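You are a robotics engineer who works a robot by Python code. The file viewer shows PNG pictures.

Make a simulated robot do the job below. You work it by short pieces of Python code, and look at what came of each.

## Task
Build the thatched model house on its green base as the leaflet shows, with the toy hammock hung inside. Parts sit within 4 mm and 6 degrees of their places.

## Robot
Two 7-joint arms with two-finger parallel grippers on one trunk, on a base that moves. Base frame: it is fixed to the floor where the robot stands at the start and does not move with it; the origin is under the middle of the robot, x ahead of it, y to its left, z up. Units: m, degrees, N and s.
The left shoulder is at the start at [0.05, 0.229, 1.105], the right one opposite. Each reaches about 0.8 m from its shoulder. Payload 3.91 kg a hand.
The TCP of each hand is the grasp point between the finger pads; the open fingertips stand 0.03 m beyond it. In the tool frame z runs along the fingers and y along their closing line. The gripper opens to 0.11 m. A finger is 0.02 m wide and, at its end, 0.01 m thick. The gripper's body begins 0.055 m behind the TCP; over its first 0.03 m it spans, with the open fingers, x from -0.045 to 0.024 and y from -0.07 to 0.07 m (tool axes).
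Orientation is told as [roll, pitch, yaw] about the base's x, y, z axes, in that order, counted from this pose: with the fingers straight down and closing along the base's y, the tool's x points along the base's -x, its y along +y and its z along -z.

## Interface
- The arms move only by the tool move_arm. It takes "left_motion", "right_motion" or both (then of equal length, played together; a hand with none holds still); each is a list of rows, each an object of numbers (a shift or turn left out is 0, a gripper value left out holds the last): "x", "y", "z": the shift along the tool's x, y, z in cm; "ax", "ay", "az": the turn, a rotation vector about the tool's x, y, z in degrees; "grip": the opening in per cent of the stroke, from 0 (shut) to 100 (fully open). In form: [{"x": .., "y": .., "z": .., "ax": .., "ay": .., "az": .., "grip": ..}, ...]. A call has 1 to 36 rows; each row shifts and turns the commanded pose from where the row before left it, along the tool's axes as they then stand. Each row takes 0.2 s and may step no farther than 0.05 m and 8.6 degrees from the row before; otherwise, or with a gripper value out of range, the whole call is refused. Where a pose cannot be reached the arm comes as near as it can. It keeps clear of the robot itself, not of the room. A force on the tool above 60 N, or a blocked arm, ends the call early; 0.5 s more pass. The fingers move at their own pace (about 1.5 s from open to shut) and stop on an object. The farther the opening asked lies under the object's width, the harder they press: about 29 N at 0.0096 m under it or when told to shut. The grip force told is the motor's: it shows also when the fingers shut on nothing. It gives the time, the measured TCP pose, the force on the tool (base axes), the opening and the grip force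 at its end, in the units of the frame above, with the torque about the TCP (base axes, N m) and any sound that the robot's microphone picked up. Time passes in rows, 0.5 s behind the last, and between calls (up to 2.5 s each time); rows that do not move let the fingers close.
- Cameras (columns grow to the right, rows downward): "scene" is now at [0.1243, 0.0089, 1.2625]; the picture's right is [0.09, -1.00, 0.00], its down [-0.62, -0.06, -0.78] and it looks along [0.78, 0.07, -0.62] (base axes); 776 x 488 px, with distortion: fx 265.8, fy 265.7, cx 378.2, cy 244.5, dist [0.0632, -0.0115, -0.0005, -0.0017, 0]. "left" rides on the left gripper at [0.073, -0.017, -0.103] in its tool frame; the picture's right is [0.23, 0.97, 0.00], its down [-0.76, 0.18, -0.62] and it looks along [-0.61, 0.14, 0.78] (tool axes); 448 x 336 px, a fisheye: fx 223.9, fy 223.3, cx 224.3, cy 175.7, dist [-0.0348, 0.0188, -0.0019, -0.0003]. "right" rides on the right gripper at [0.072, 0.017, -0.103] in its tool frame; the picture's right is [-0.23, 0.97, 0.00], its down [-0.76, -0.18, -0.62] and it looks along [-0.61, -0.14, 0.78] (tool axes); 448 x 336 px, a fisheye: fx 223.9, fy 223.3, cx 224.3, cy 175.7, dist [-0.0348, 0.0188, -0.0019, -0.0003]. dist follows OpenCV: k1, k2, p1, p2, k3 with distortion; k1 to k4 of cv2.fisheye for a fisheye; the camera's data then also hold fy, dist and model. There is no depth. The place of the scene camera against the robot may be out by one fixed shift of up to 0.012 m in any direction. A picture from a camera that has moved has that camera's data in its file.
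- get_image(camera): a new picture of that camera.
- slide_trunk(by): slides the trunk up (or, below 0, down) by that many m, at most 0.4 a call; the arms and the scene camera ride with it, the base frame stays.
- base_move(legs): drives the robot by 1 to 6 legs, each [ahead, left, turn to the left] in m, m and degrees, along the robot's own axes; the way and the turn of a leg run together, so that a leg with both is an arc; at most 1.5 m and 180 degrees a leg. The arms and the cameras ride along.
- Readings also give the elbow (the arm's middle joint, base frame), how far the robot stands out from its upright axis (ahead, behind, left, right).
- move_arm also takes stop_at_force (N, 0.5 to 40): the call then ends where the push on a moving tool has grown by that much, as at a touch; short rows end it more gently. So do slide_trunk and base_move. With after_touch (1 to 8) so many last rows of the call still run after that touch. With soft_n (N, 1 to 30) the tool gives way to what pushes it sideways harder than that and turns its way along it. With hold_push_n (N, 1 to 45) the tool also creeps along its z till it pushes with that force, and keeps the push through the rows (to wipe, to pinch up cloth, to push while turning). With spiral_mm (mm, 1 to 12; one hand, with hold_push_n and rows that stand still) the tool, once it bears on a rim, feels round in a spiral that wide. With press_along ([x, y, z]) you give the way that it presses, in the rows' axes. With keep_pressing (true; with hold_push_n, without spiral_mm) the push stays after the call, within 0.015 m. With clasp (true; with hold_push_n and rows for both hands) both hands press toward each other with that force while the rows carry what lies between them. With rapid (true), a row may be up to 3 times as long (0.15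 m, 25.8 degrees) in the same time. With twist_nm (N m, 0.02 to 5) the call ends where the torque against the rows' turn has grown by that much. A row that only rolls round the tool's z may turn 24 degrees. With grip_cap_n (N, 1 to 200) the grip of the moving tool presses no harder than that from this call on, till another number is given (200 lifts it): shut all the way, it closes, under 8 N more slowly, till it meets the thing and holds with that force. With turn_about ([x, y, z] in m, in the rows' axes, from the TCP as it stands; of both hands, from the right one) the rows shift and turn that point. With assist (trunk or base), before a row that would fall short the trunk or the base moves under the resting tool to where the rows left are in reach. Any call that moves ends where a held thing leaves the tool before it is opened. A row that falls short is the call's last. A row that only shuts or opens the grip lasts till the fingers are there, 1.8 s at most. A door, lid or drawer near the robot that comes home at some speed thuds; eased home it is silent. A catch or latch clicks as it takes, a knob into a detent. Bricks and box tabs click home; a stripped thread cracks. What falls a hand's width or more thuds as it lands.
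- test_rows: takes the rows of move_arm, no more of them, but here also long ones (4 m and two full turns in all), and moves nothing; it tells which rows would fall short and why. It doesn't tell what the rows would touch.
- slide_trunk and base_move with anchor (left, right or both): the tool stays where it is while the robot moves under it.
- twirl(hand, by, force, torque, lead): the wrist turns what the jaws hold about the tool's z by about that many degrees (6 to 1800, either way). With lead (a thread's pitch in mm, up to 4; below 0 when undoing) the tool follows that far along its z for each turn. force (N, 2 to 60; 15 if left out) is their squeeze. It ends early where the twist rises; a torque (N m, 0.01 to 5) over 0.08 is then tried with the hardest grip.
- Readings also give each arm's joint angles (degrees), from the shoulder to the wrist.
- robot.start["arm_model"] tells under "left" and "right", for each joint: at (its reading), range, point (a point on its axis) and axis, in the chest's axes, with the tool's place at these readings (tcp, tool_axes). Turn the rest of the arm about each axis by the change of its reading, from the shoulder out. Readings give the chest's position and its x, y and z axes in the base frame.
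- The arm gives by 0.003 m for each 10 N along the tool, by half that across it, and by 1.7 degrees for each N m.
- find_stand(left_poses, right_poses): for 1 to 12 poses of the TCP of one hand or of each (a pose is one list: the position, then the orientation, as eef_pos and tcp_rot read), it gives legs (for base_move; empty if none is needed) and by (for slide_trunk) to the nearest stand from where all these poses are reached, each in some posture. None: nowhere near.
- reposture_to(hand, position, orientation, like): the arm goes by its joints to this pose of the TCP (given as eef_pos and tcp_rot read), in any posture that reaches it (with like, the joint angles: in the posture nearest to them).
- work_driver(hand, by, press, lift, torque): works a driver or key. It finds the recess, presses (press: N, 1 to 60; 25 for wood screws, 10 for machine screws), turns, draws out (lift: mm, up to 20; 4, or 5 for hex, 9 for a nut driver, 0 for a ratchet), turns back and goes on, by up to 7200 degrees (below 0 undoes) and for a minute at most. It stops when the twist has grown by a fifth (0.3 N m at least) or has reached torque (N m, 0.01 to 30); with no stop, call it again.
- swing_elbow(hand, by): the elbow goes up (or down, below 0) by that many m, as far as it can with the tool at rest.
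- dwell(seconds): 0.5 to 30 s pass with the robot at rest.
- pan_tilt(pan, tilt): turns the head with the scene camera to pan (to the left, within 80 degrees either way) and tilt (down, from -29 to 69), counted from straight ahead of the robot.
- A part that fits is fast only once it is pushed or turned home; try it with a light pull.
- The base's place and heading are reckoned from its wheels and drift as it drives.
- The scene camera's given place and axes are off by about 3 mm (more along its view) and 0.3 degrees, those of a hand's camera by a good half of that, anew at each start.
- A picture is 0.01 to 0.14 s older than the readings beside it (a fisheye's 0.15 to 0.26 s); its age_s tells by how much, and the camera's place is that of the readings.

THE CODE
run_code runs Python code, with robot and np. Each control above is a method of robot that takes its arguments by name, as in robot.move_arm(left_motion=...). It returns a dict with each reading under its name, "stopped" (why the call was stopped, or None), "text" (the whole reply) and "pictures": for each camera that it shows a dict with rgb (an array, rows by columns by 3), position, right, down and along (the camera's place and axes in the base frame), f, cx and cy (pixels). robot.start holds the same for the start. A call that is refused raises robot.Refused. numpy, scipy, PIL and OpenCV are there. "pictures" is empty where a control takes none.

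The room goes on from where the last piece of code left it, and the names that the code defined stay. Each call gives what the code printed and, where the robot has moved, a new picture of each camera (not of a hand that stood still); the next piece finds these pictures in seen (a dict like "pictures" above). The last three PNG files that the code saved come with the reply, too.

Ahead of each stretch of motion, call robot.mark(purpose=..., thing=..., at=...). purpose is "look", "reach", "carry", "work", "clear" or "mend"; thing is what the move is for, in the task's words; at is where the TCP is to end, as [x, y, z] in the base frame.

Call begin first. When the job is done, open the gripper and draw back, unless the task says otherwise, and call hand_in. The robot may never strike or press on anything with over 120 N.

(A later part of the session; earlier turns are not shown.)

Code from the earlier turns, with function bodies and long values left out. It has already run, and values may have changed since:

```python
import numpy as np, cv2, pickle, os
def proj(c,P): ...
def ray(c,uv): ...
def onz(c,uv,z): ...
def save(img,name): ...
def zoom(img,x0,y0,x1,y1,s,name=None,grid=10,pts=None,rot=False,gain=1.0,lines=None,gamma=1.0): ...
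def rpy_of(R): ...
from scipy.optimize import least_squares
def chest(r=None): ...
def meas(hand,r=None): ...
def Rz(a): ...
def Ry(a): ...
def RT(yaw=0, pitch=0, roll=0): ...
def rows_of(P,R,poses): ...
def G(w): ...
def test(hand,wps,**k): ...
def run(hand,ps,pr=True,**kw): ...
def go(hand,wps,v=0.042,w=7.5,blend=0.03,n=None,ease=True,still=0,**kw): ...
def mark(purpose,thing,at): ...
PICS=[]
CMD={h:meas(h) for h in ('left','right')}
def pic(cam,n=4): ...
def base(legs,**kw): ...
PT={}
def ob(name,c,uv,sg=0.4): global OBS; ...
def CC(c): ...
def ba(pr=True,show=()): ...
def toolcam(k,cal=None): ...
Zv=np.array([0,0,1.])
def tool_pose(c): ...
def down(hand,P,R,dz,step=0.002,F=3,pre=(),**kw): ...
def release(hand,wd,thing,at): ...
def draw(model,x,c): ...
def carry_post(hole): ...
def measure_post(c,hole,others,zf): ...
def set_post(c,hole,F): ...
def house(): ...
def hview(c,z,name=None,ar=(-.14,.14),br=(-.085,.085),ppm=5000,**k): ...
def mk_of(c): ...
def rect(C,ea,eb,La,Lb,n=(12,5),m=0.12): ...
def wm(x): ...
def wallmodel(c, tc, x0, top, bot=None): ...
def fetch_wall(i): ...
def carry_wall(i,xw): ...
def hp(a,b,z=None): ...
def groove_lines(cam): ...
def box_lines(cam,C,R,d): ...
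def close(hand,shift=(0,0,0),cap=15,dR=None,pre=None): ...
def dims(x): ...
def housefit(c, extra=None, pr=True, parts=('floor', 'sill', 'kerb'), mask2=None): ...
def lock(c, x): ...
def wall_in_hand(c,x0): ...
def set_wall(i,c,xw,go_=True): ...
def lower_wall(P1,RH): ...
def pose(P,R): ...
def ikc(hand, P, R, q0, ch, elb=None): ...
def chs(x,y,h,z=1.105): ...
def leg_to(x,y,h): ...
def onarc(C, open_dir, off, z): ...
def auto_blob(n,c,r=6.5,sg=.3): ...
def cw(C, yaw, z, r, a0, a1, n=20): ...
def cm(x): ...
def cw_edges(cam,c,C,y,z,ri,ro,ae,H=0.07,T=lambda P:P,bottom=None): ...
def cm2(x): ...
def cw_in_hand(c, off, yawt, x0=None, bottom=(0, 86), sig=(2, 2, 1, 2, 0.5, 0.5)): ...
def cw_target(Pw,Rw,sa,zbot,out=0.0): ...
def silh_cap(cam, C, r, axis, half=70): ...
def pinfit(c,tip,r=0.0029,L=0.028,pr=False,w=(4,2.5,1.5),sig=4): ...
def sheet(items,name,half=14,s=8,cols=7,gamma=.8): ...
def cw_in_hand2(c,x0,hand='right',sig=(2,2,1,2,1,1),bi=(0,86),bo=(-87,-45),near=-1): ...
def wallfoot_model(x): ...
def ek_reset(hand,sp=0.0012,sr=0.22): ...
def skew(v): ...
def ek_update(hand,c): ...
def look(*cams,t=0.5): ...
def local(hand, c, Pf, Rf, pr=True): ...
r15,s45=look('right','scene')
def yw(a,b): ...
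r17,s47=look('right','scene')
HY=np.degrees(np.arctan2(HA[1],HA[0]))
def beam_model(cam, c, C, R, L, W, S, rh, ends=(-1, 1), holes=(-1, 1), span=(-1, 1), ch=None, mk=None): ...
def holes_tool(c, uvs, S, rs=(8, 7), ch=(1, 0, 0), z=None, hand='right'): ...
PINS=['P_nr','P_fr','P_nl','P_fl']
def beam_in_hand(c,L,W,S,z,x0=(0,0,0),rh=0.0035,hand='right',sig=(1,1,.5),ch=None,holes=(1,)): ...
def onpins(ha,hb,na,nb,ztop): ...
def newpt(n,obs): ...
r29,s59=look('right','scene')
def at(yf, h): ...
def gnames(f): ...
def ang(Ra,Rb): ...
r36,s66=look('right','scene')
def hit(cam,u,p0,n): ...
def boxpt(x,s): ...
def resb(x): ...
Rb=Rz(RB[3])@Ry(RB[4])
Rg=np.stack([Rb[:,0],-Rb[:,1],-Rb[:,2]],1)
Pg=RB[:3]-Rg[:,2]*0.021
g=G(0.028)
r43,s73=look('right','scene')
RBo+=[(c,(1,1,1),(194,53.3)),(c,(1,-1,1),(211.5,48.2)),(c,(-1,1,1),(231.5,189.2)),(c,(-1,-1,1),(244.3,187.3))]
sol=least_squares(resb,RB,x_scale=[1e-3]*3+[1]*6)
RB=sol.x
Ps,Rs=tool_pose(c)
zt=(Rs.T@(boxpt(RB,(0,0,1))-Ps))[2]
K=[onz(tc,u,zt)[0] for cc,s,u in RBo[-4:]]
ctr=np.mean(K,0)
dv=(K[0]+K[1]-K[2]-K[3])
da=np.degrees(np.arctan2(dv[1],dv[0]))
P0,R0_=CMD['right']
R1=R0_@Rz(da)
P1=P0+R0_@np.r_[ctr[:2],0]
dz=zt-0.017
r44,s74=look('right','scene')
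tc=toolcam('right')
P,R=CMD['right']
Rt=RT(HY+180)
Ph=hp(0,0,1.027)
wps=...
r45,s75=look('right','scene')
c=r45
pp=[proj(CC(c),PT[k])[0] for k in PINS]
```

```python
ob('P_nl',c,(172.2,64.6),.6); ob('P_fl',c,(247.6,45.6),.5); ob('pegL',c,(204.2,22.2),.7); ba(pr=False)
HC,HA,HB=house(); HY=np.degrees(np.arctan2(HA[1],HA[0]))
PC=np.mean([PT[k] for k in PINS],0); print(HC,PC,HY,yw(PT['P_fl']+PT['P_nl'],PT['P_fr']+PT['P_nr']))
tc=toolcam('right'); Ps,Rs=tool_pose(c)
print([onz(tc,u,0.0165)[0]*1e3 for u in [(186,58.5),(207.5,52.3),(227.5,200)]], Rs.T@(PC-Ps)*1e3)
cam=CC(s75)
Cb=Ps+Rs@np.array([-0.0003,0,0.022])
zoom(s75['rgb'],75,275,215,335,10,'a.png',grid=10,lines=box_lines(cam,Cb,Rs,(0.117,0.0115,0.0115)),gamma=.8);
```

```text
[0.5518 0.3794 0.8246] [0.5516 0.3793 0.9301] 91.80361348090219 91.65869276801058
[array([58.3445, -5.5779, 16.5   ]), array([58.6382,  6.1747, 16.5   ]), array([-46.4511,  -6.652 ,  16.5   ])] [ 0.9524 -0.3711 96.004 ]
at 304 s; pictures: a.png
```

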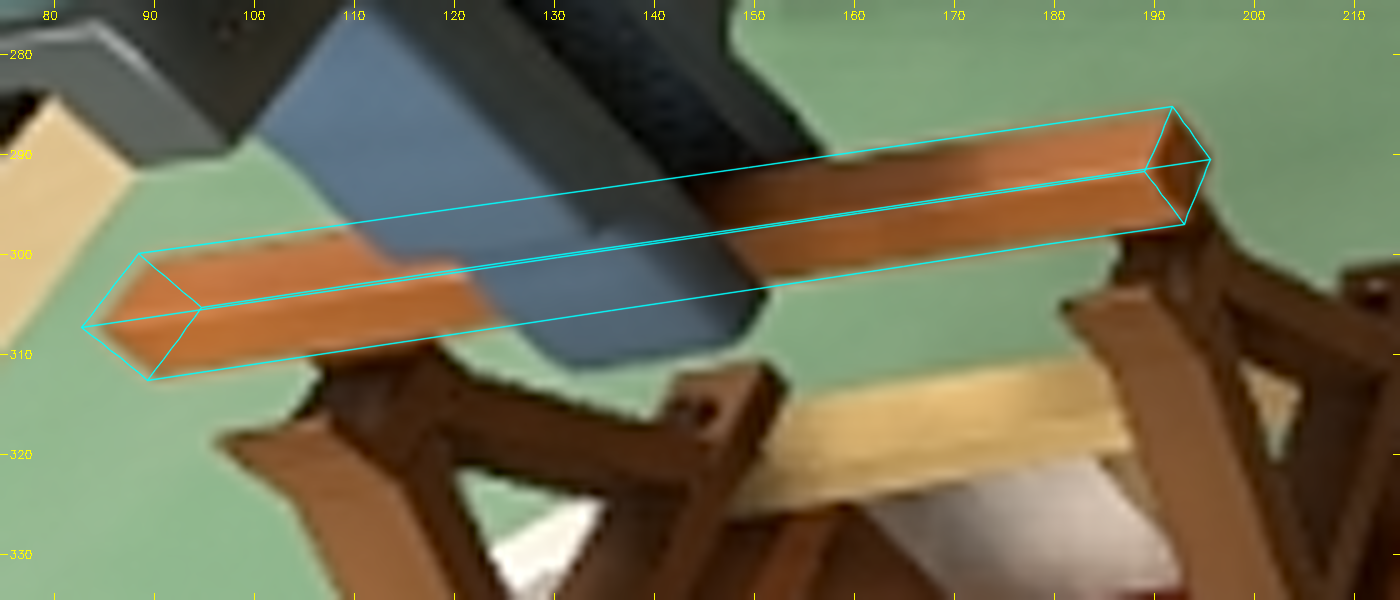

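```python
Pf=np.r_[PC[:2],1.0225]; Rf=RT(91.7+180)
P,R=local('right',c,Pf,Rf)
r=down('right',P,R,0.018,step=0.003,F=2.5,pre=[(P,R,None)])
r46,s76=look('right','scene')
zoom(r46['rgb'],130,10,320,220,5,'a.png',grid=10,gamma=.7)
zoom(s76['rgb'],75,275,215,345,10,'b.png',grid=10,gamma=.8);
```

```text
move by [-0.8  1.  -3.6] turn [-0.02 -0.22  0.28]
t=305.8 right pos [0.5517 0.3798 1.0115] rot [0.4, 0.2, -88.0] d(mm) [0. 0. 0.] da 0.0 F [-0.4, 0.8, 1.4] T [-0.01, 0.01, 0.0] open 0.0112 gf 19.3 q [91.7, 2.5, -83.5, 73.9, -90.6, 96.8, 7.5] pic 155
STOPPED stopped in row 7 (right hand): the force on the tool changed by as much as was asked; the commanded pose now lies on the row's line, as far along as the tool got
  | right joints allow a turn about the tool's z of: [160.0, -180.0] | stops so far: 1 | stopped in row 7 (right hand): the force on the tool changed by as much as was asked; the commanded pose now lies on the row's line, as far along as the tool got
t=306.3 right pos [0.5517 0.3799 1.0115] rot [0.4, 0.2, -88.0] d(mm) [-0.2 -0.3  0. ] da 0.3 F [-0.4, 0.4, 0.9] T [-0.03, -0.02, -0.01] open 0.0112 gf 19.2 q [91.7, 2.5, -83.5, 73.9, -90.6, 96.8, 7.5] pic 155
  | stops so far: 1
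at 306 s; pictures: scene, right, a.png, b.png
```

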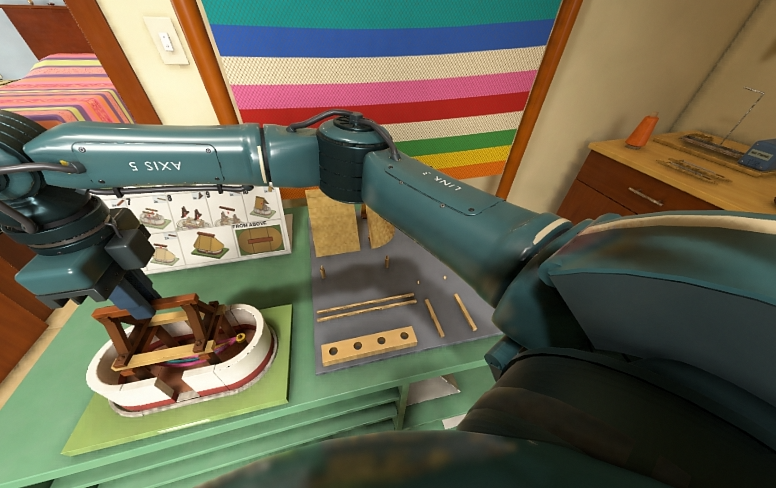

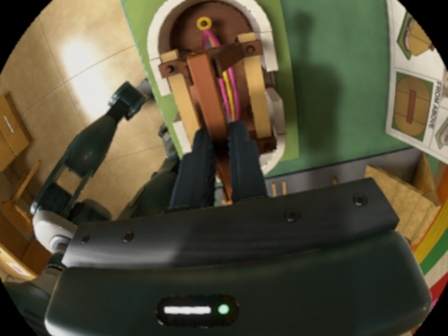

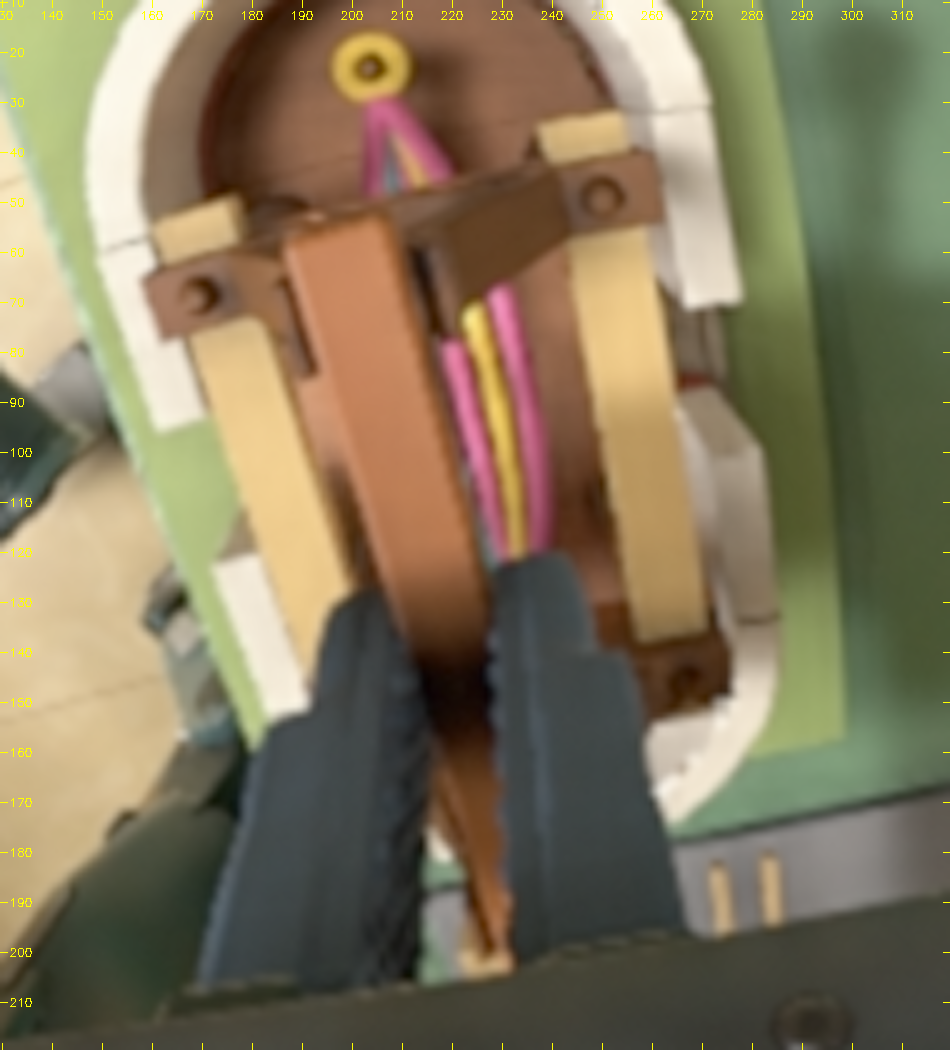

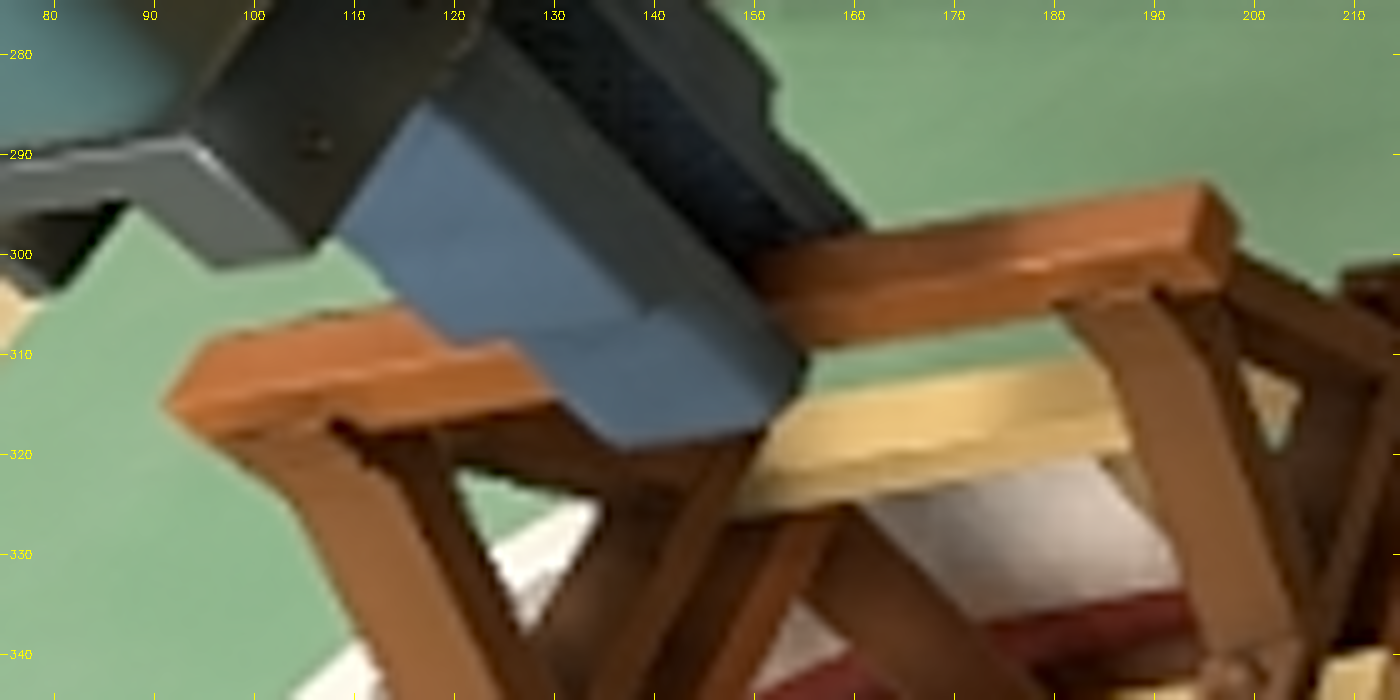

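```python
zoom(s73['rgb'],298,170,448,265,9,'a.png',grid=10,gamma=.8)
zoom(PICS[72]['rgb'],290,140,480,260,7,'b.png',grid=10,gamma=.8)
ims=[zoom(cc['rgb'],350,140,448,270,5,None,grid=10,gamma=.6) for cc in (r46,r36,r29)]
save(np.hstack(ims),'c.png')
```

```text
at 306 s; pictures: a.png, b.png, c.png
```

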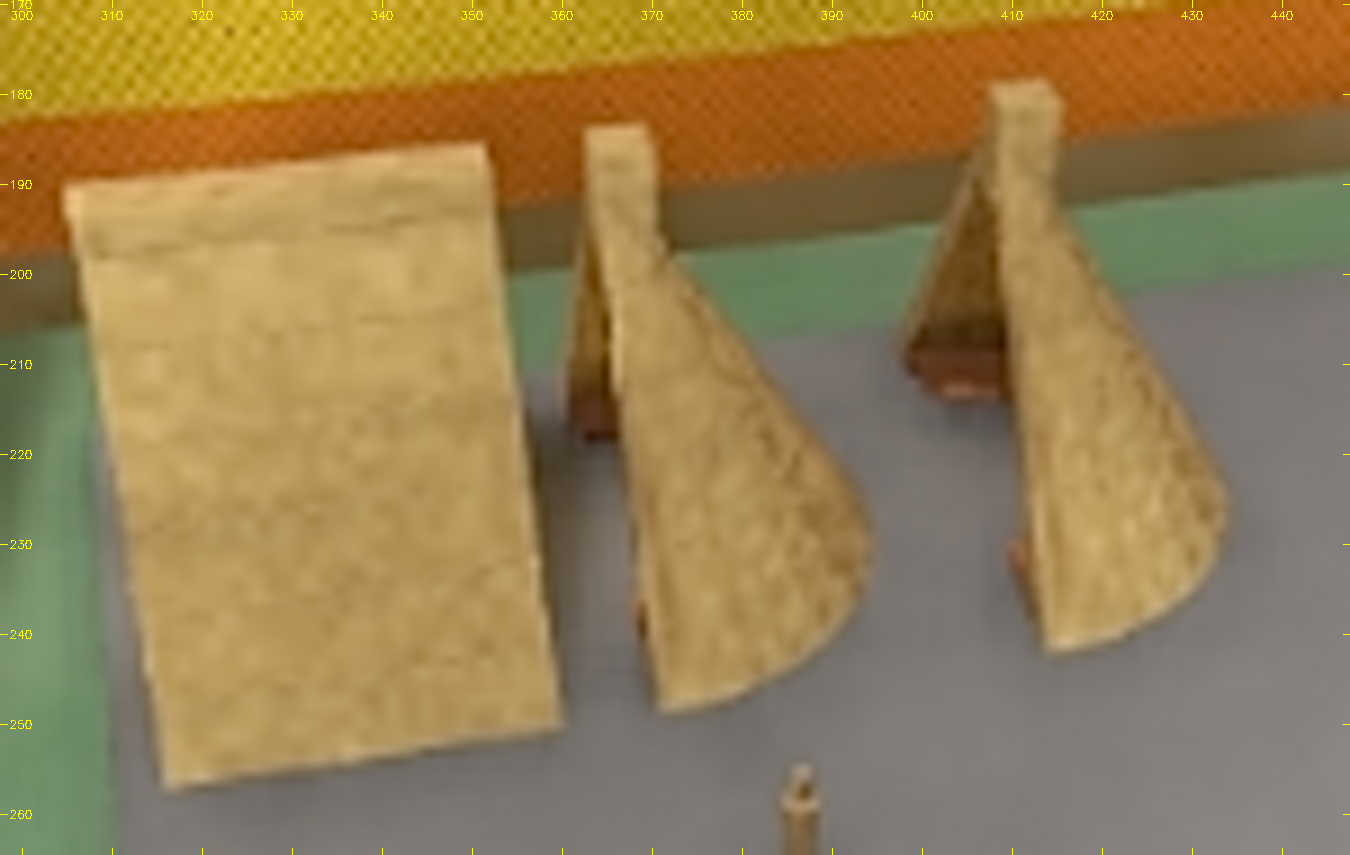

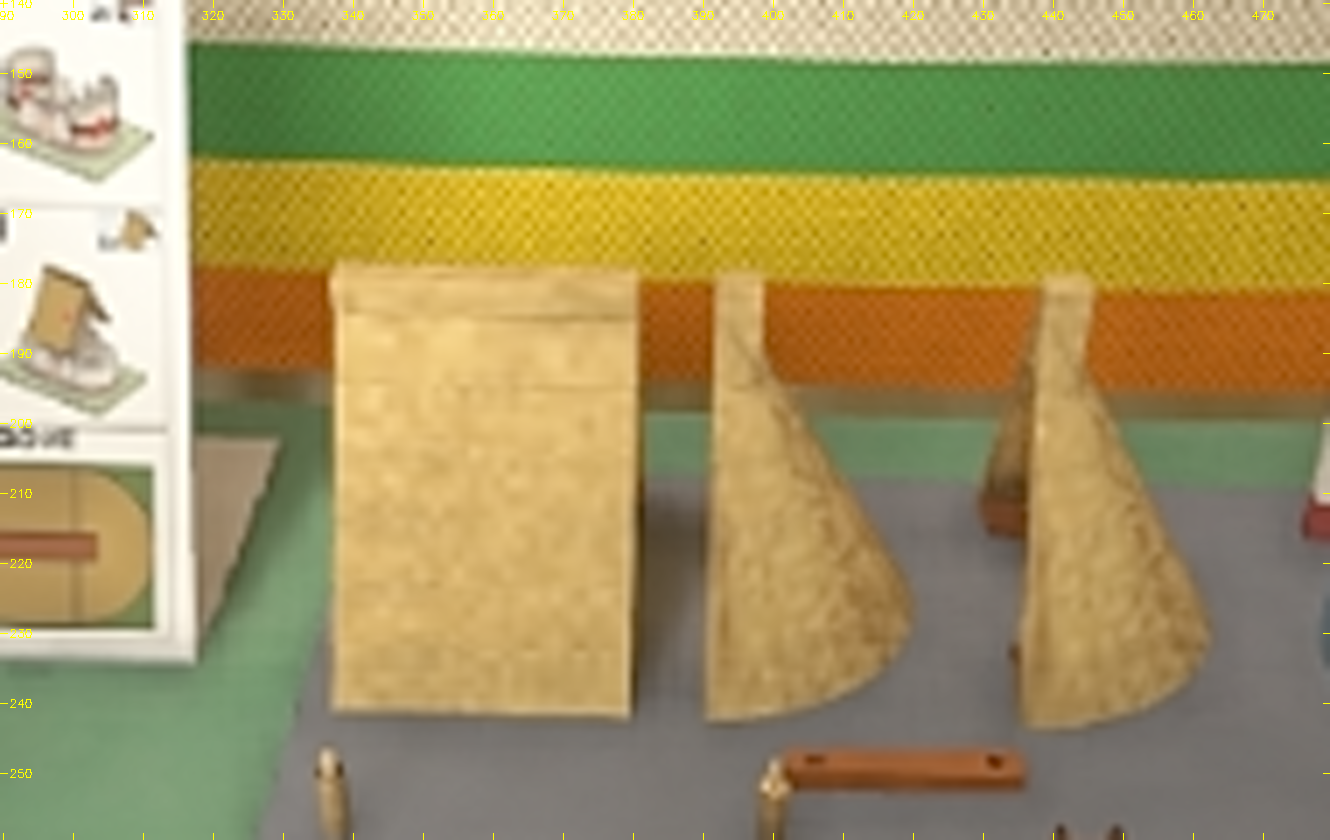

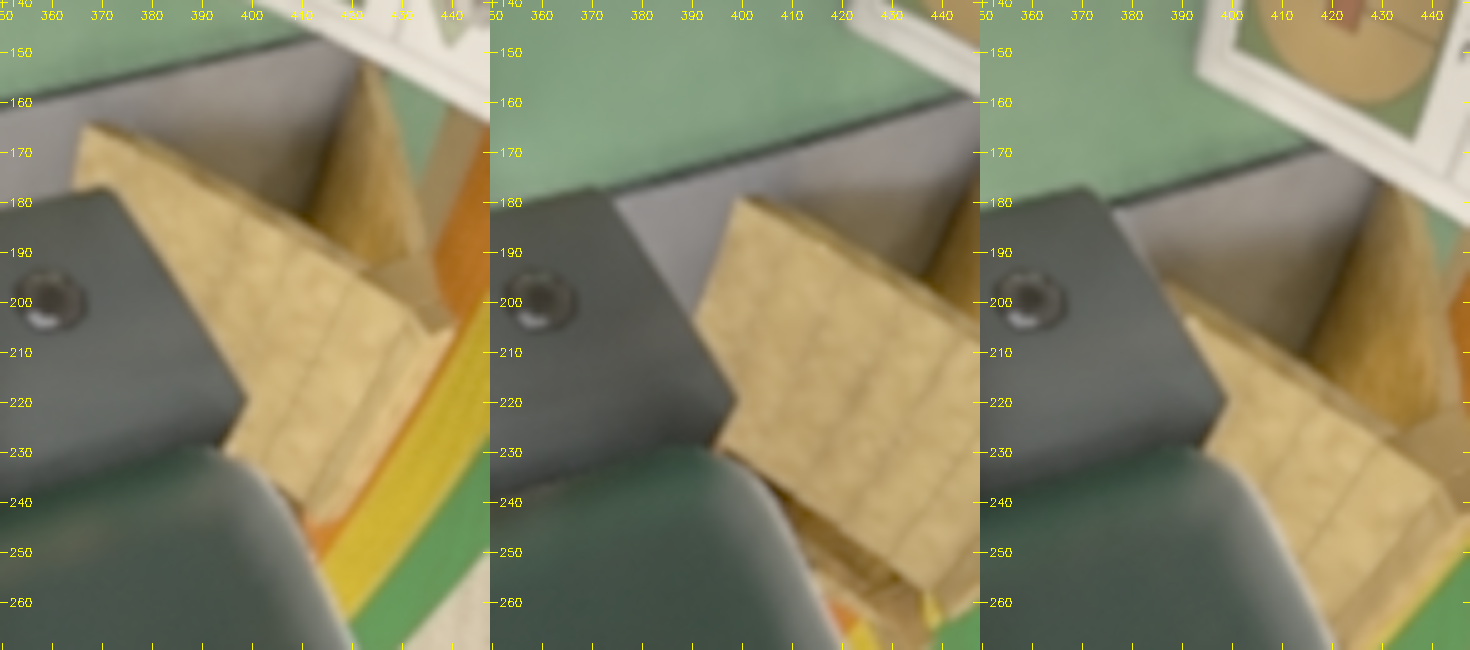

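```python
zoom(r46['rgb'],355,145,448,250,12,'a.png',grid=5,gamma=.7)
ims=[zoom(s73['rgb'],300,176,378,206,17,None,grid=5,gamma=.9),zoom(PICS[72]['rgb'],330,170,408,200,17,None,grid=5,gamma=.9)]
save(np.vstack(ims),'b.png')
zoom(r17['rgb'],0,0,200,260,5,'c.png',grid=10,gamma=.7);
```

```text
at 306 s; pictures: a.png, b.png, c.png
```

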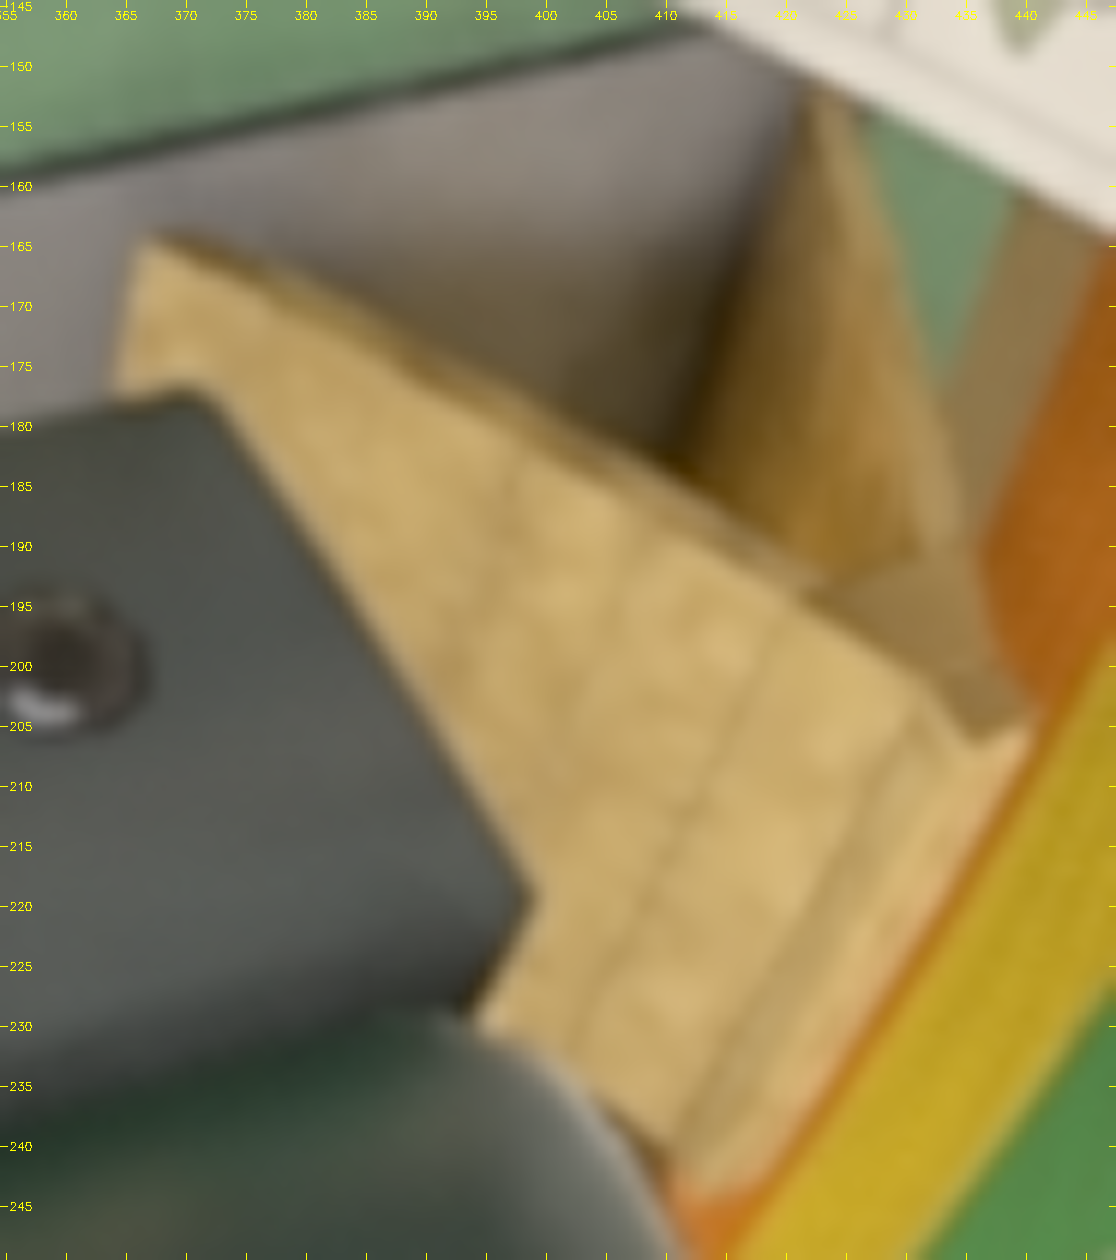

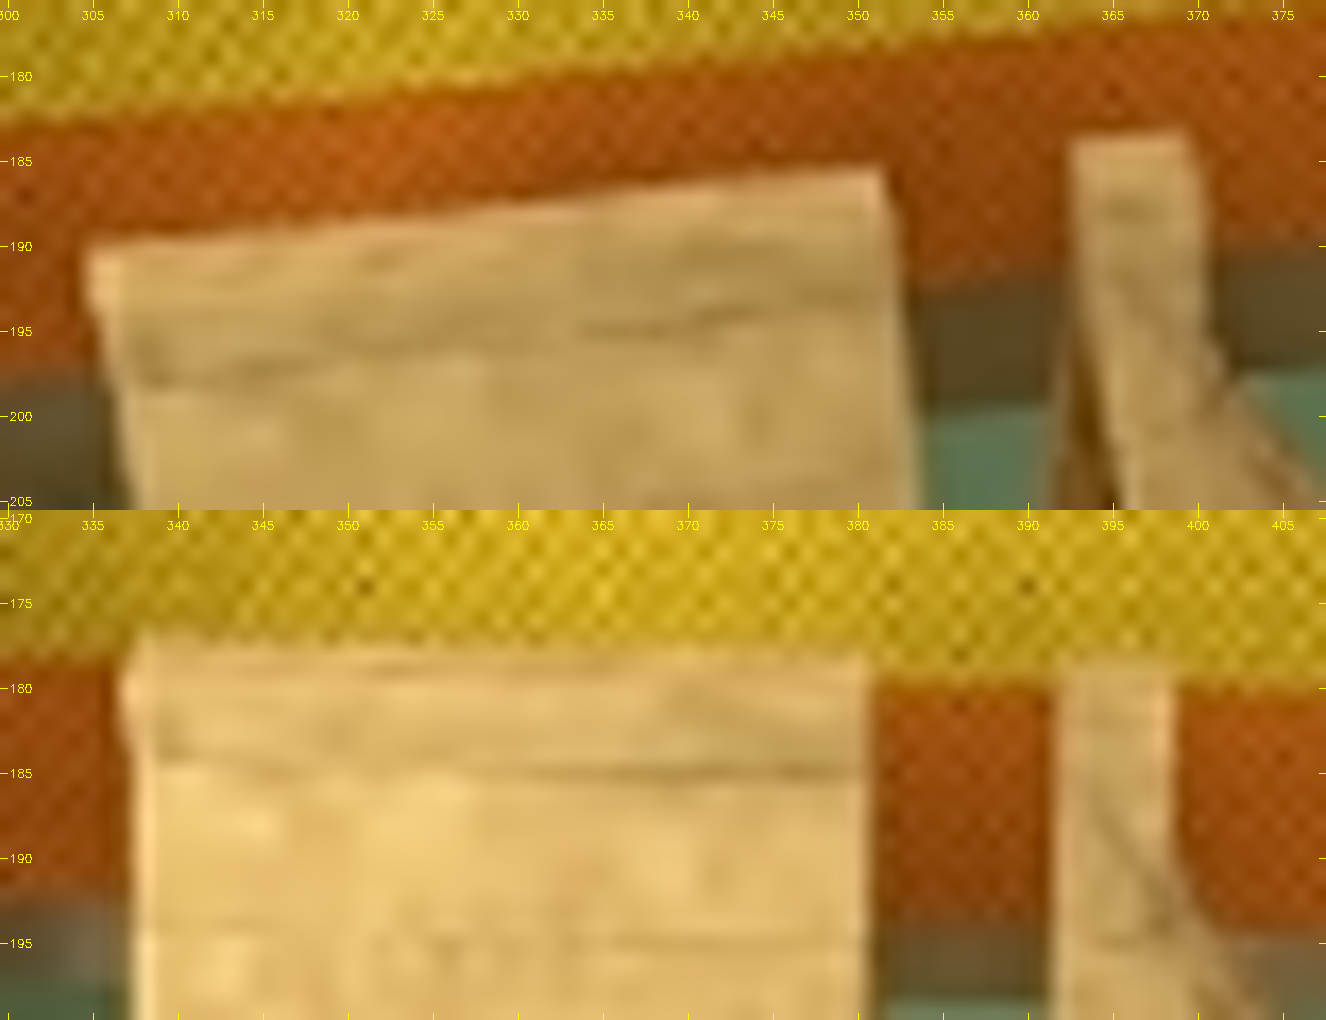

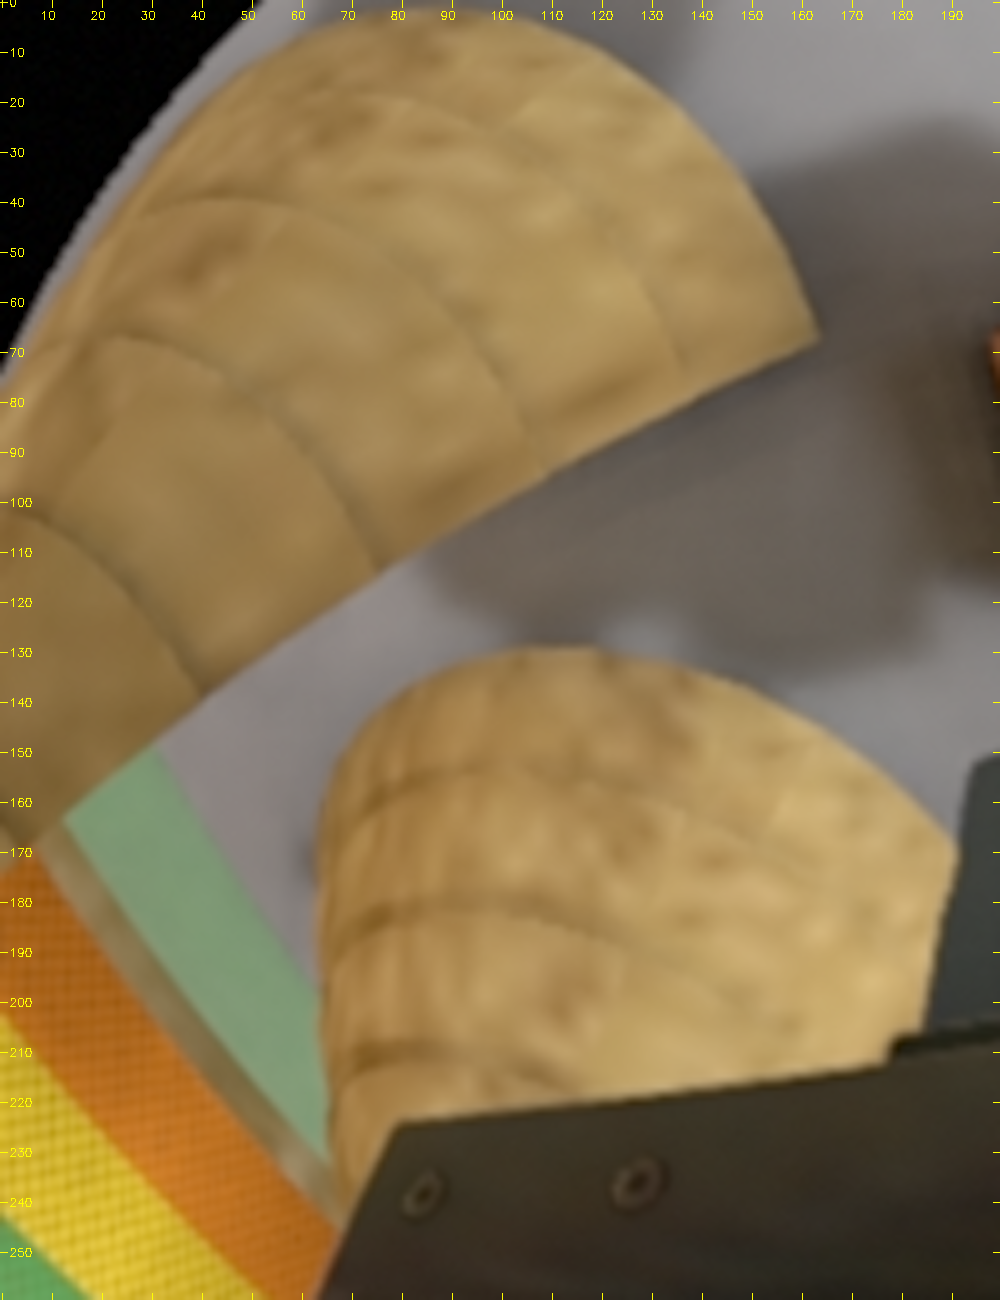

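```python
s72=PICS[72]
# roof middle: x=(cx,cy,yaw of ridge,L,wc,zc,zj,be,ze)
def rm_pt(x,k,sa,sb):
    ea=Rz(x[2])[:,0]; eb=np.cross(ea,Zv); C=np.r_[x[:2],0]
    b,z={'top':(x[4]/2,x[5]),'junc':(x[4]/2,x[6]),'eave':(x[7],x[8])}[k]
    return C+ea*sa*x[3]/2+eb*sb*b+Zv*z
RMo=[(s73,('eave',1,-1),(315.7,257.2)),(s73,('eave',-1,-1),(360.0,250.4)),(s73,('top',1,1),(304.8,189.8)),(s73,('top',-1,1),(351.3,185.3)),(s73,('junc',1,-1),(306.4,198.3)),(s73,('junc',-1,-1),(352.2,193.3)),
     (s72,('eave',1,-1),(336.8,241.0)),(s72,('eave',-1,-1),(379.6,242.0)),(s72,('top',1,1),(337.4,177.0)),(s72,('top',-1,1),(380.5,177.9)),(s72,('junc',1,-1),(337.3,184.2)),(s72,('junc',-1,-1),(380.5,185.0)),
     (r46,('eave',1,-1),(366.0,164.6)),(r46,('top',1,-1),(436,206.8)),(r46,('top',1,1),(440.8,204.5)),(r46,('junc',1,-1),(431.8,201.5)),(r46,('junc',-1,-1),(410.3,240.5)),(r36,('eave',1,-1),(398.8,179.3))]
sol=least_squares(lambda x:np.concatenate([proj(CC(cc),rm_pt(x,*k))[0]-u for cc,k,u in RMo]),[.89,.12,92.7,.12,.014,.95,.935,.085,.81],x_scale=[1e-3,1e-3,1]+[1e-3]*6); RM=sol.x
print(RM.round(4),sol.fun.round(1))
def hit(cam,u,p0,n):
    d=np.array(ray(cam,u)).reshape(-1)[:3]; return cam['position']+d*((p0-cam['position'])@n)/(d@n)
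ea=Rz(RM[2])[:,0]; eb=np.cross(ea,Zv); p0=np.r_[RM[:2],0]+ea*RM[3]/2
for n,u in [('block bot near',(421.5,194.2)),('block bot far',(431,190.7)),('block far outer',(435,189.5)),('slab inner near',(400,180.3)),('slab outer near',(400,183)),('slab inner bottom',(373,164.2)),('far slab inner',(422.2,153)),('far slab outer',(426,153.5))]:
    X=hit(CC(r46),u,p0,ea); print(n,round((X-p0)@eb*1e3,1),round(X[2],4))
```

```text
[ 0.894   0.1284 92.836   0.1189  0.015   0.9559  0.942   0.0898  0.8094] [ 0.1 -0.1  0.   0.1 -0.   0.2 -0.1 -0.1 -0.4 -0.5  0.2 -0.6 -0.  -0.4 -0.4 -0.1  0.2 -0.5  0.5 -0.3 -0.1 -0.6  0.2 -0.2 -0.2 -0.2 -0.6 -0.  -0.4  0.1 -0.4
 -0.3 -0.6 -0.9 -0.2 -0.1]
block bot near -18.2 0.9201
block bot far 10.0 0.9201
block far outer 22.0 0.9207
slab inner near -42.3 0.8736
slab outer near -46.9 0.8799
slab inner bottom -73.8 0.8135
far slab inner 75.2 0.8154
far slab outer 85.0 0.82
at 306 s; pictures: none, as the robot has not moved
```

```python
# roof ends: apex axis (cx,cy), yaw of ridge, eave radius, tab top, tab length
def cn_pt(x,k):
    ea=Rz(x[2])[:,0]; eb=np.cross(ea,Zv); C=np.r_[x[:2],0]
    return C+{'eaveN':-eb*x[3]+Zv*0.809,'topFL':eb*0.0073+Zv*x[4],'topFR':eb*0.0073+Zv*x[4]-ea*x[5]}[k]
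CNo=[[(s73,'eaveN',(371.0,248.8)),(s72,'eaveN',(390.2,242.5)),(s73,'topFL',(362.6,183.6)),(s73,'topFR',(369.4,183.1)),(s72,'topFL',(391.7,178.3)),(s72,'topFR',(398.4,178.5))],
     [(s73,'eaveN',(414.0,242.3)),(s72,'eaveN',(435.5,243.6)),(r17,'eaveN',(163.6,67.5)),(s73,'topFL',(407.6,179.0)),(s73,'topFR',(414.2,178.4)),(s72,'topFL',(438.2,178.7)),(s72,'topFR',(445,179))]]
CN=[]
for O,y0 in zip(CNo,(0.03,-0.09)):
    sol=least_squares(lambda x:np.r_[np.concatenate([proj(CC(cc),cn_pt(x,k))[0]-u for cc,k,u in O]),(x[3]-0.09)*500,(x[4]-0.956)*1000,(x[2]-92.8)*.3],[.9,y0,92.8,.09,.956,.017],x_scale=[1e-3,1e-3,1]+[1e-3]*3); CN.append(sol.x); print(sol.x.round(4),sol.fun.round(1))
chx=chest(); print(chx[0])
qq=np.array([85,30,-80,40,-95,95,0.])
for z in (1.155,1.275):
    ch=(np.r_[chx[0][:2],z],chx[1]); print(z)
    for n,P_,y in [('RM',(*RM[:2],.973),273),('RMh',(*RM[:2],1.01),273),('C1',(*CN[0][:2],.973),93),('C1h',(*CN[0][:2],1.09),93),('C2',(*CN[1][:2],.973),273),('mid',hp(0,0,1.07),272),('over',hp(-.05,0.0,1.22),200),('over2',hp(.09,0.0,1.21),272),('left',hp(.085,0,1.07),272),('left0',hp(.068,0,1.047),272),('cap',(.785,-.29,.84),310),('caph',hp(0,0,1.09),272)]:
        q,e,ea_=ikc('right',P_,RT(y),np.r_[qq[:6],(180+60-y+180)%360-180],ch,elb=0.03)
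        print('  ',n,q.round(0),round(e,1),round(ea_,1))
Rm=RT(RM[2]+180)
print(robot.test_rows(right_motion=rows_of('right',[(np.r_[CMD['right'][0][:2],1.06],Rm,None),(np.r_[RM[:2],1.02],Rm,None),(np.r_[RM[:2],0.973],Rm,None)]))['text']) if False else print(test('right',[(np.r_[CMD['right'][0][:2],1.06],Rm,None),(np.r_[RM[:2],1.02],Rm,None),(np.r_[RM[:2],0.973],Rm,None)])['text'])
```

```text
[ 0.8981  0.039  93.2198  0.0899  0.9559  0.0182] [ 0.   0.2 -0.1 -0.1 -0.1  0.5 -0.2  0.2  0.3 -0.4  0.3 -0.5 -0.1 -0.1  0.1]
[ 0.9057 -0.086  93.3103  0.0895  0.9558  0.0183] [ 0.1 -0.2 -0.  -0.2  0.2  0.  -0.1 -0.1 -0.3 -0.2  0.2 -0.1  0.2 -0.3 -0.3 -0.2  0.2]
[0.1575 0.1101 1.1548]
1.155
   RM [ 91.  13. -94.   7. -86.  90. -71.] 4.1 0.5
   RMh [ 94.  13. -85.   7. -96.  94. -71.] 5.2 0.6
   C1 [  94.   33. -102.   31.  -80.   88.  113.] 0.0 0.0
   C1h [ 101.   21.  -70.    8. -112.  103.  101.] 0.1 0.0
   C2 [  95.   46. -102.   33.  -81.   88.  -78.] 0.0 0.0
   mid [ 95.   1. -76.  71. -90. 104.   7.] 0.0 0.0
   over [112.   5. -73.  67. -75. 115.  76.] 0.0 0.0
   over2 [118. -23. -90.  23. -69. 107. -15.] 23.6 2.7
   left [ 97. -21. -73.  35. -98. 103.  -8.] 0.0 0.0
   left0 [ 95. -14. -79.  47. -93. 100.  -3.] 0.0 0.0
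   cap [  90.   82. -116.   64.  -78.   66. -122.] 0.0 0.0
   caph [ 95.  -0. -72.  69. -92. 108.   6.] 0.0 0.0
1.275
   RM [ 79.  13. -80.   7. -99.  79. -71.] 11.4 1.3
   RMh [ 82.  13. -81.   7. -98.  83. -71.] 7.3 0.9
   C1 [  82.   25. -112.   18.  -68.   76.  106.] 0.0 0.0
   C1h [  94.   33. -101.   31.  -81.   88.  113.] 0.0 0.0
   C2 [  81.   39. -106.   21.  -72.   76.  -84.] 0.0 0.0
   mid [  95.    2. -100.   75.  -82.   82.    7.] 0.0 0.0
   over [ 95.   9. -71.  82. -88. 110.  82.] 0.0 0.0
   over2 [105. -23. -90.  28. -78.  99. -12.] 0.5 0.1
   left [  95.  -18. -105.   42.  -75.   83.   -6.] 0.0 0.0
   left0 [  94.  -14. -108.   50.  -74.   79.   -3.] 0.0 0.0
   cap [  59.   68. -103.   45.  -66.   53. -132.] 0.0 0.0
   caph [ 95.   3. -96.  75. -83.  86.   7.] 0.0 0.0
15 rows: right hand would fall short: row 13 (row 13: the arm is stretched; short by 0.011 m and 0.0 degrees; no clear posture reaches the last pose from here; it does with the base 0.1 m ahead and 0.0 to the left; it does with the tool turned by [22.0, -20.0, 0.0] degrees about the base axes; with assist the robot looks for a place from which the rows are in reach)
right hand would fall short: row 13 (row 13: the arm is stretched; short by 0.011 m and 0.0 degrees; no clear posture reaches the last pose from here; it does with the base 0.1 m ahead and 0.0 to the left; it does with the tool turned by [22.0, -20.0, 0.0] degrees about the base axes; with assist the robot looks for a place from which the rows are in reach)
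at 306 s; pictures: scene
```

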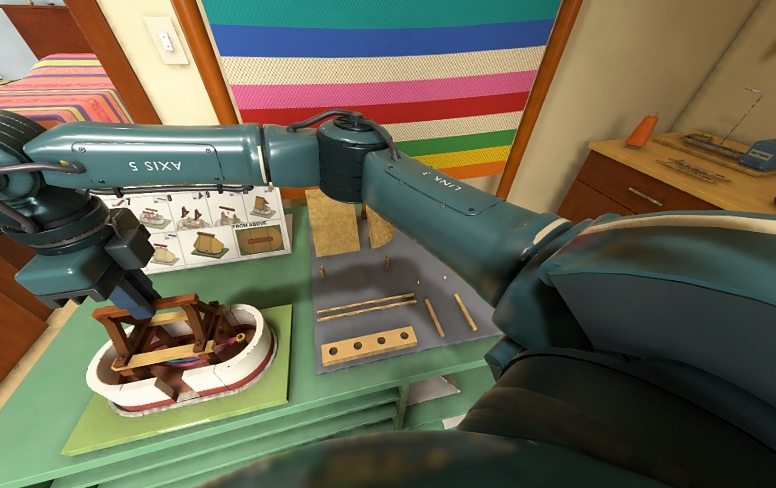

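```python
ims=[zoom(s73['rgb'],240,125,310,270,6,None,grid=10),zoom(s72['rgb'],280,100,350,245,6,None,grid=10),zoom(s45['rgb'],370,95,440,240,6,None,grid=10)]
save(np.hstack(ims),'a.png')
```

```text
at 306 s; pictures: a.png
```

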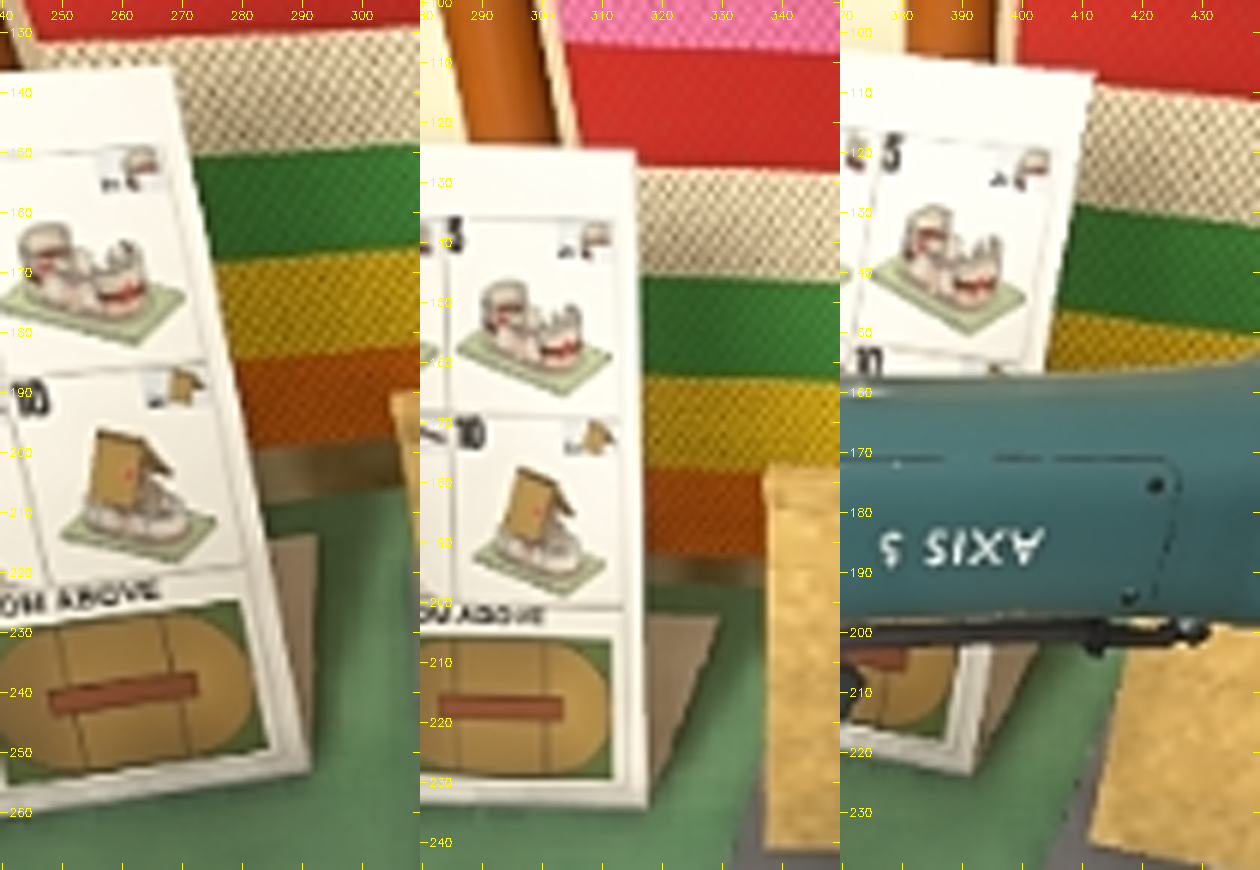

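```python
def tri3(obs):
    A=np.zeros((3,3)); b=np.zeros(3)
    for cc,u in obs:
        cam=CC(cc); d=np.array(ray(cam,u)).reshape(-1)[:3]; d=d/np.linalg.norm(d); M=np.eye(3)-np.outer(d,d); A+=M; b+=M@cam['position']
    X=np.linalg.solve(A,b); return X,[(proj(CC(cc),X)[0]-u).round(1).tolist() for cc,u in obs]
print('top right',tri3([(s73,(268.3,135.8)),(s72,(315.6,124.8)),(s45,(412.2,106.8))]))
print('bottom right',tri3([(s73,(291.5,253.3)),(s72,(317.7,234.2)),(s45,(391.7,223.7))]))
```

```text
top right (array([0.983 , 0.2558, 1.0638]), [[0.4, -0.3], [0.2, -0.2], [-0.8, 0.4]])
bottom right (array([0.8402, 0.2493, 0.7989]), [[0.4, -0.3], [0.3, -0.1], [-0.7, 0.2]])
at 306 s; pictures: none, as the robot has not moved
```

```python
P,R=CMD['right']; g=G(0.034)
wps=[(np.r_[P[:2],1.055],R,G(0.026)),(np.array([0.66,0.27,1.055]),RT(272.3),g),(np.array([0.80,0.16,1.04]),Rm,g)]
print(test('right',wps)['text'])
release('right',0.026,'ridge beam',np.r_[P[:2],1.05])
mark('reach','roof middle',np.r_[RM[:2],0.973])
r=go('right',wps,blend=0.025)
s77,=[pic('scene')]
leg=leg_to(0.160,0.07,50); print(leg)
r=base([leg],anchor='right')
print(chest(), CMD['right'], meas('right'))
r47,s78=look('right','scene')
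zoom(s77['rgb'],75,270,295,435,6,'a.png',grid=10);
```

```text
11 rows: every row is in reach
every row is in reach
t=309.4 right pos [0.8002 0.1598 1.0386] rot [0.1, 0.1, -86.9] d(mm) [ 0.2 -0.2 -1.4] da 0.3 F [-0.5, 1.1, -1.1] T [0.01, 0.0, -0.03] open 0.0341 gf 0.0 q [93.7, 32.8, -81.6, 61.0, -92.4, 100.5, -36.8] pic 157
  | right joints allow a turn about the tool's z of: [210.0, -130.0] | stops so far: 1
[-0.023526046060359684, -0.03286630717776715, 21.958857591512924]
t=313.2 left pos [0.0268 0.5693 1.0802] rot [0.1, 0.1, 130.4] d(mm) [0. 0. 0.] da 0.0 F [-0.5, 0.1, 0.0] T [-0.02, -0.01, 0.03] open 0.0501 gf 0.0 q [90.0, 93.7, -66.4, 120.4, -77.3, 110.3, -71.0] pic 71
t=313.2 right pos [0.7991 0.1648 1.0406] rot [0.2, 0.0, -86.8] d(mm) [0. 0. 0.] da 0.0 F [-0.2, 0.9, 0.0] T [0.02, 0.02, 0.02] open 0.0341 gf 0.2 q [91.8, 65.6, -78.7, 83.5, -90.7, 102.8, -24.8] pic 157
  | stops so far: 1
[0.1601, 0.0714, 50.5] [0.1593, 0.0696, 1.1544] [0.572, 0.295, 0.6, 0.563]
(array([0.1593, 0.0696, 1.1544]), array([[ 0.6359, -0.7718, -0.0003],
       [ 0.7718,  0.6359,  0.    ],
       [ 0.0002, -0.0002,  1.    ]])) (array([0.7991, 0.1648, 1.0406]), array([[-0.0558,  0.9984,  0.0035],
       [ 0.9984,  0.0558,  0.0002],
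       [ 0.    ,  0.0035, -1.    ]])) (array([0.7991, 0.1648, 1.0406]), array([[-0.0558,  0.9984,  0.0035],
       [ 0.9984,  0.0558,  0.0002],
       [ 0.    ,  0.0035, -1.    ]]))
t=313.7 right pos [0.7994 0.165  1.0401] rot [0.1, 0.0, -86.8] d(mm) [ 0.3  0.2 -0.5] da 0.1 F [0.0, -0.5, -0.3] T [0.0, 0.01, 0.0] open 0.0341 gf 0.1 q [91.8, 65.6, -78.7, 83.5, -90.8, 102.8, -24.8] pic 157
  | stops so far: 1
at 314 s; pictures: scene, right, left, a.png
```

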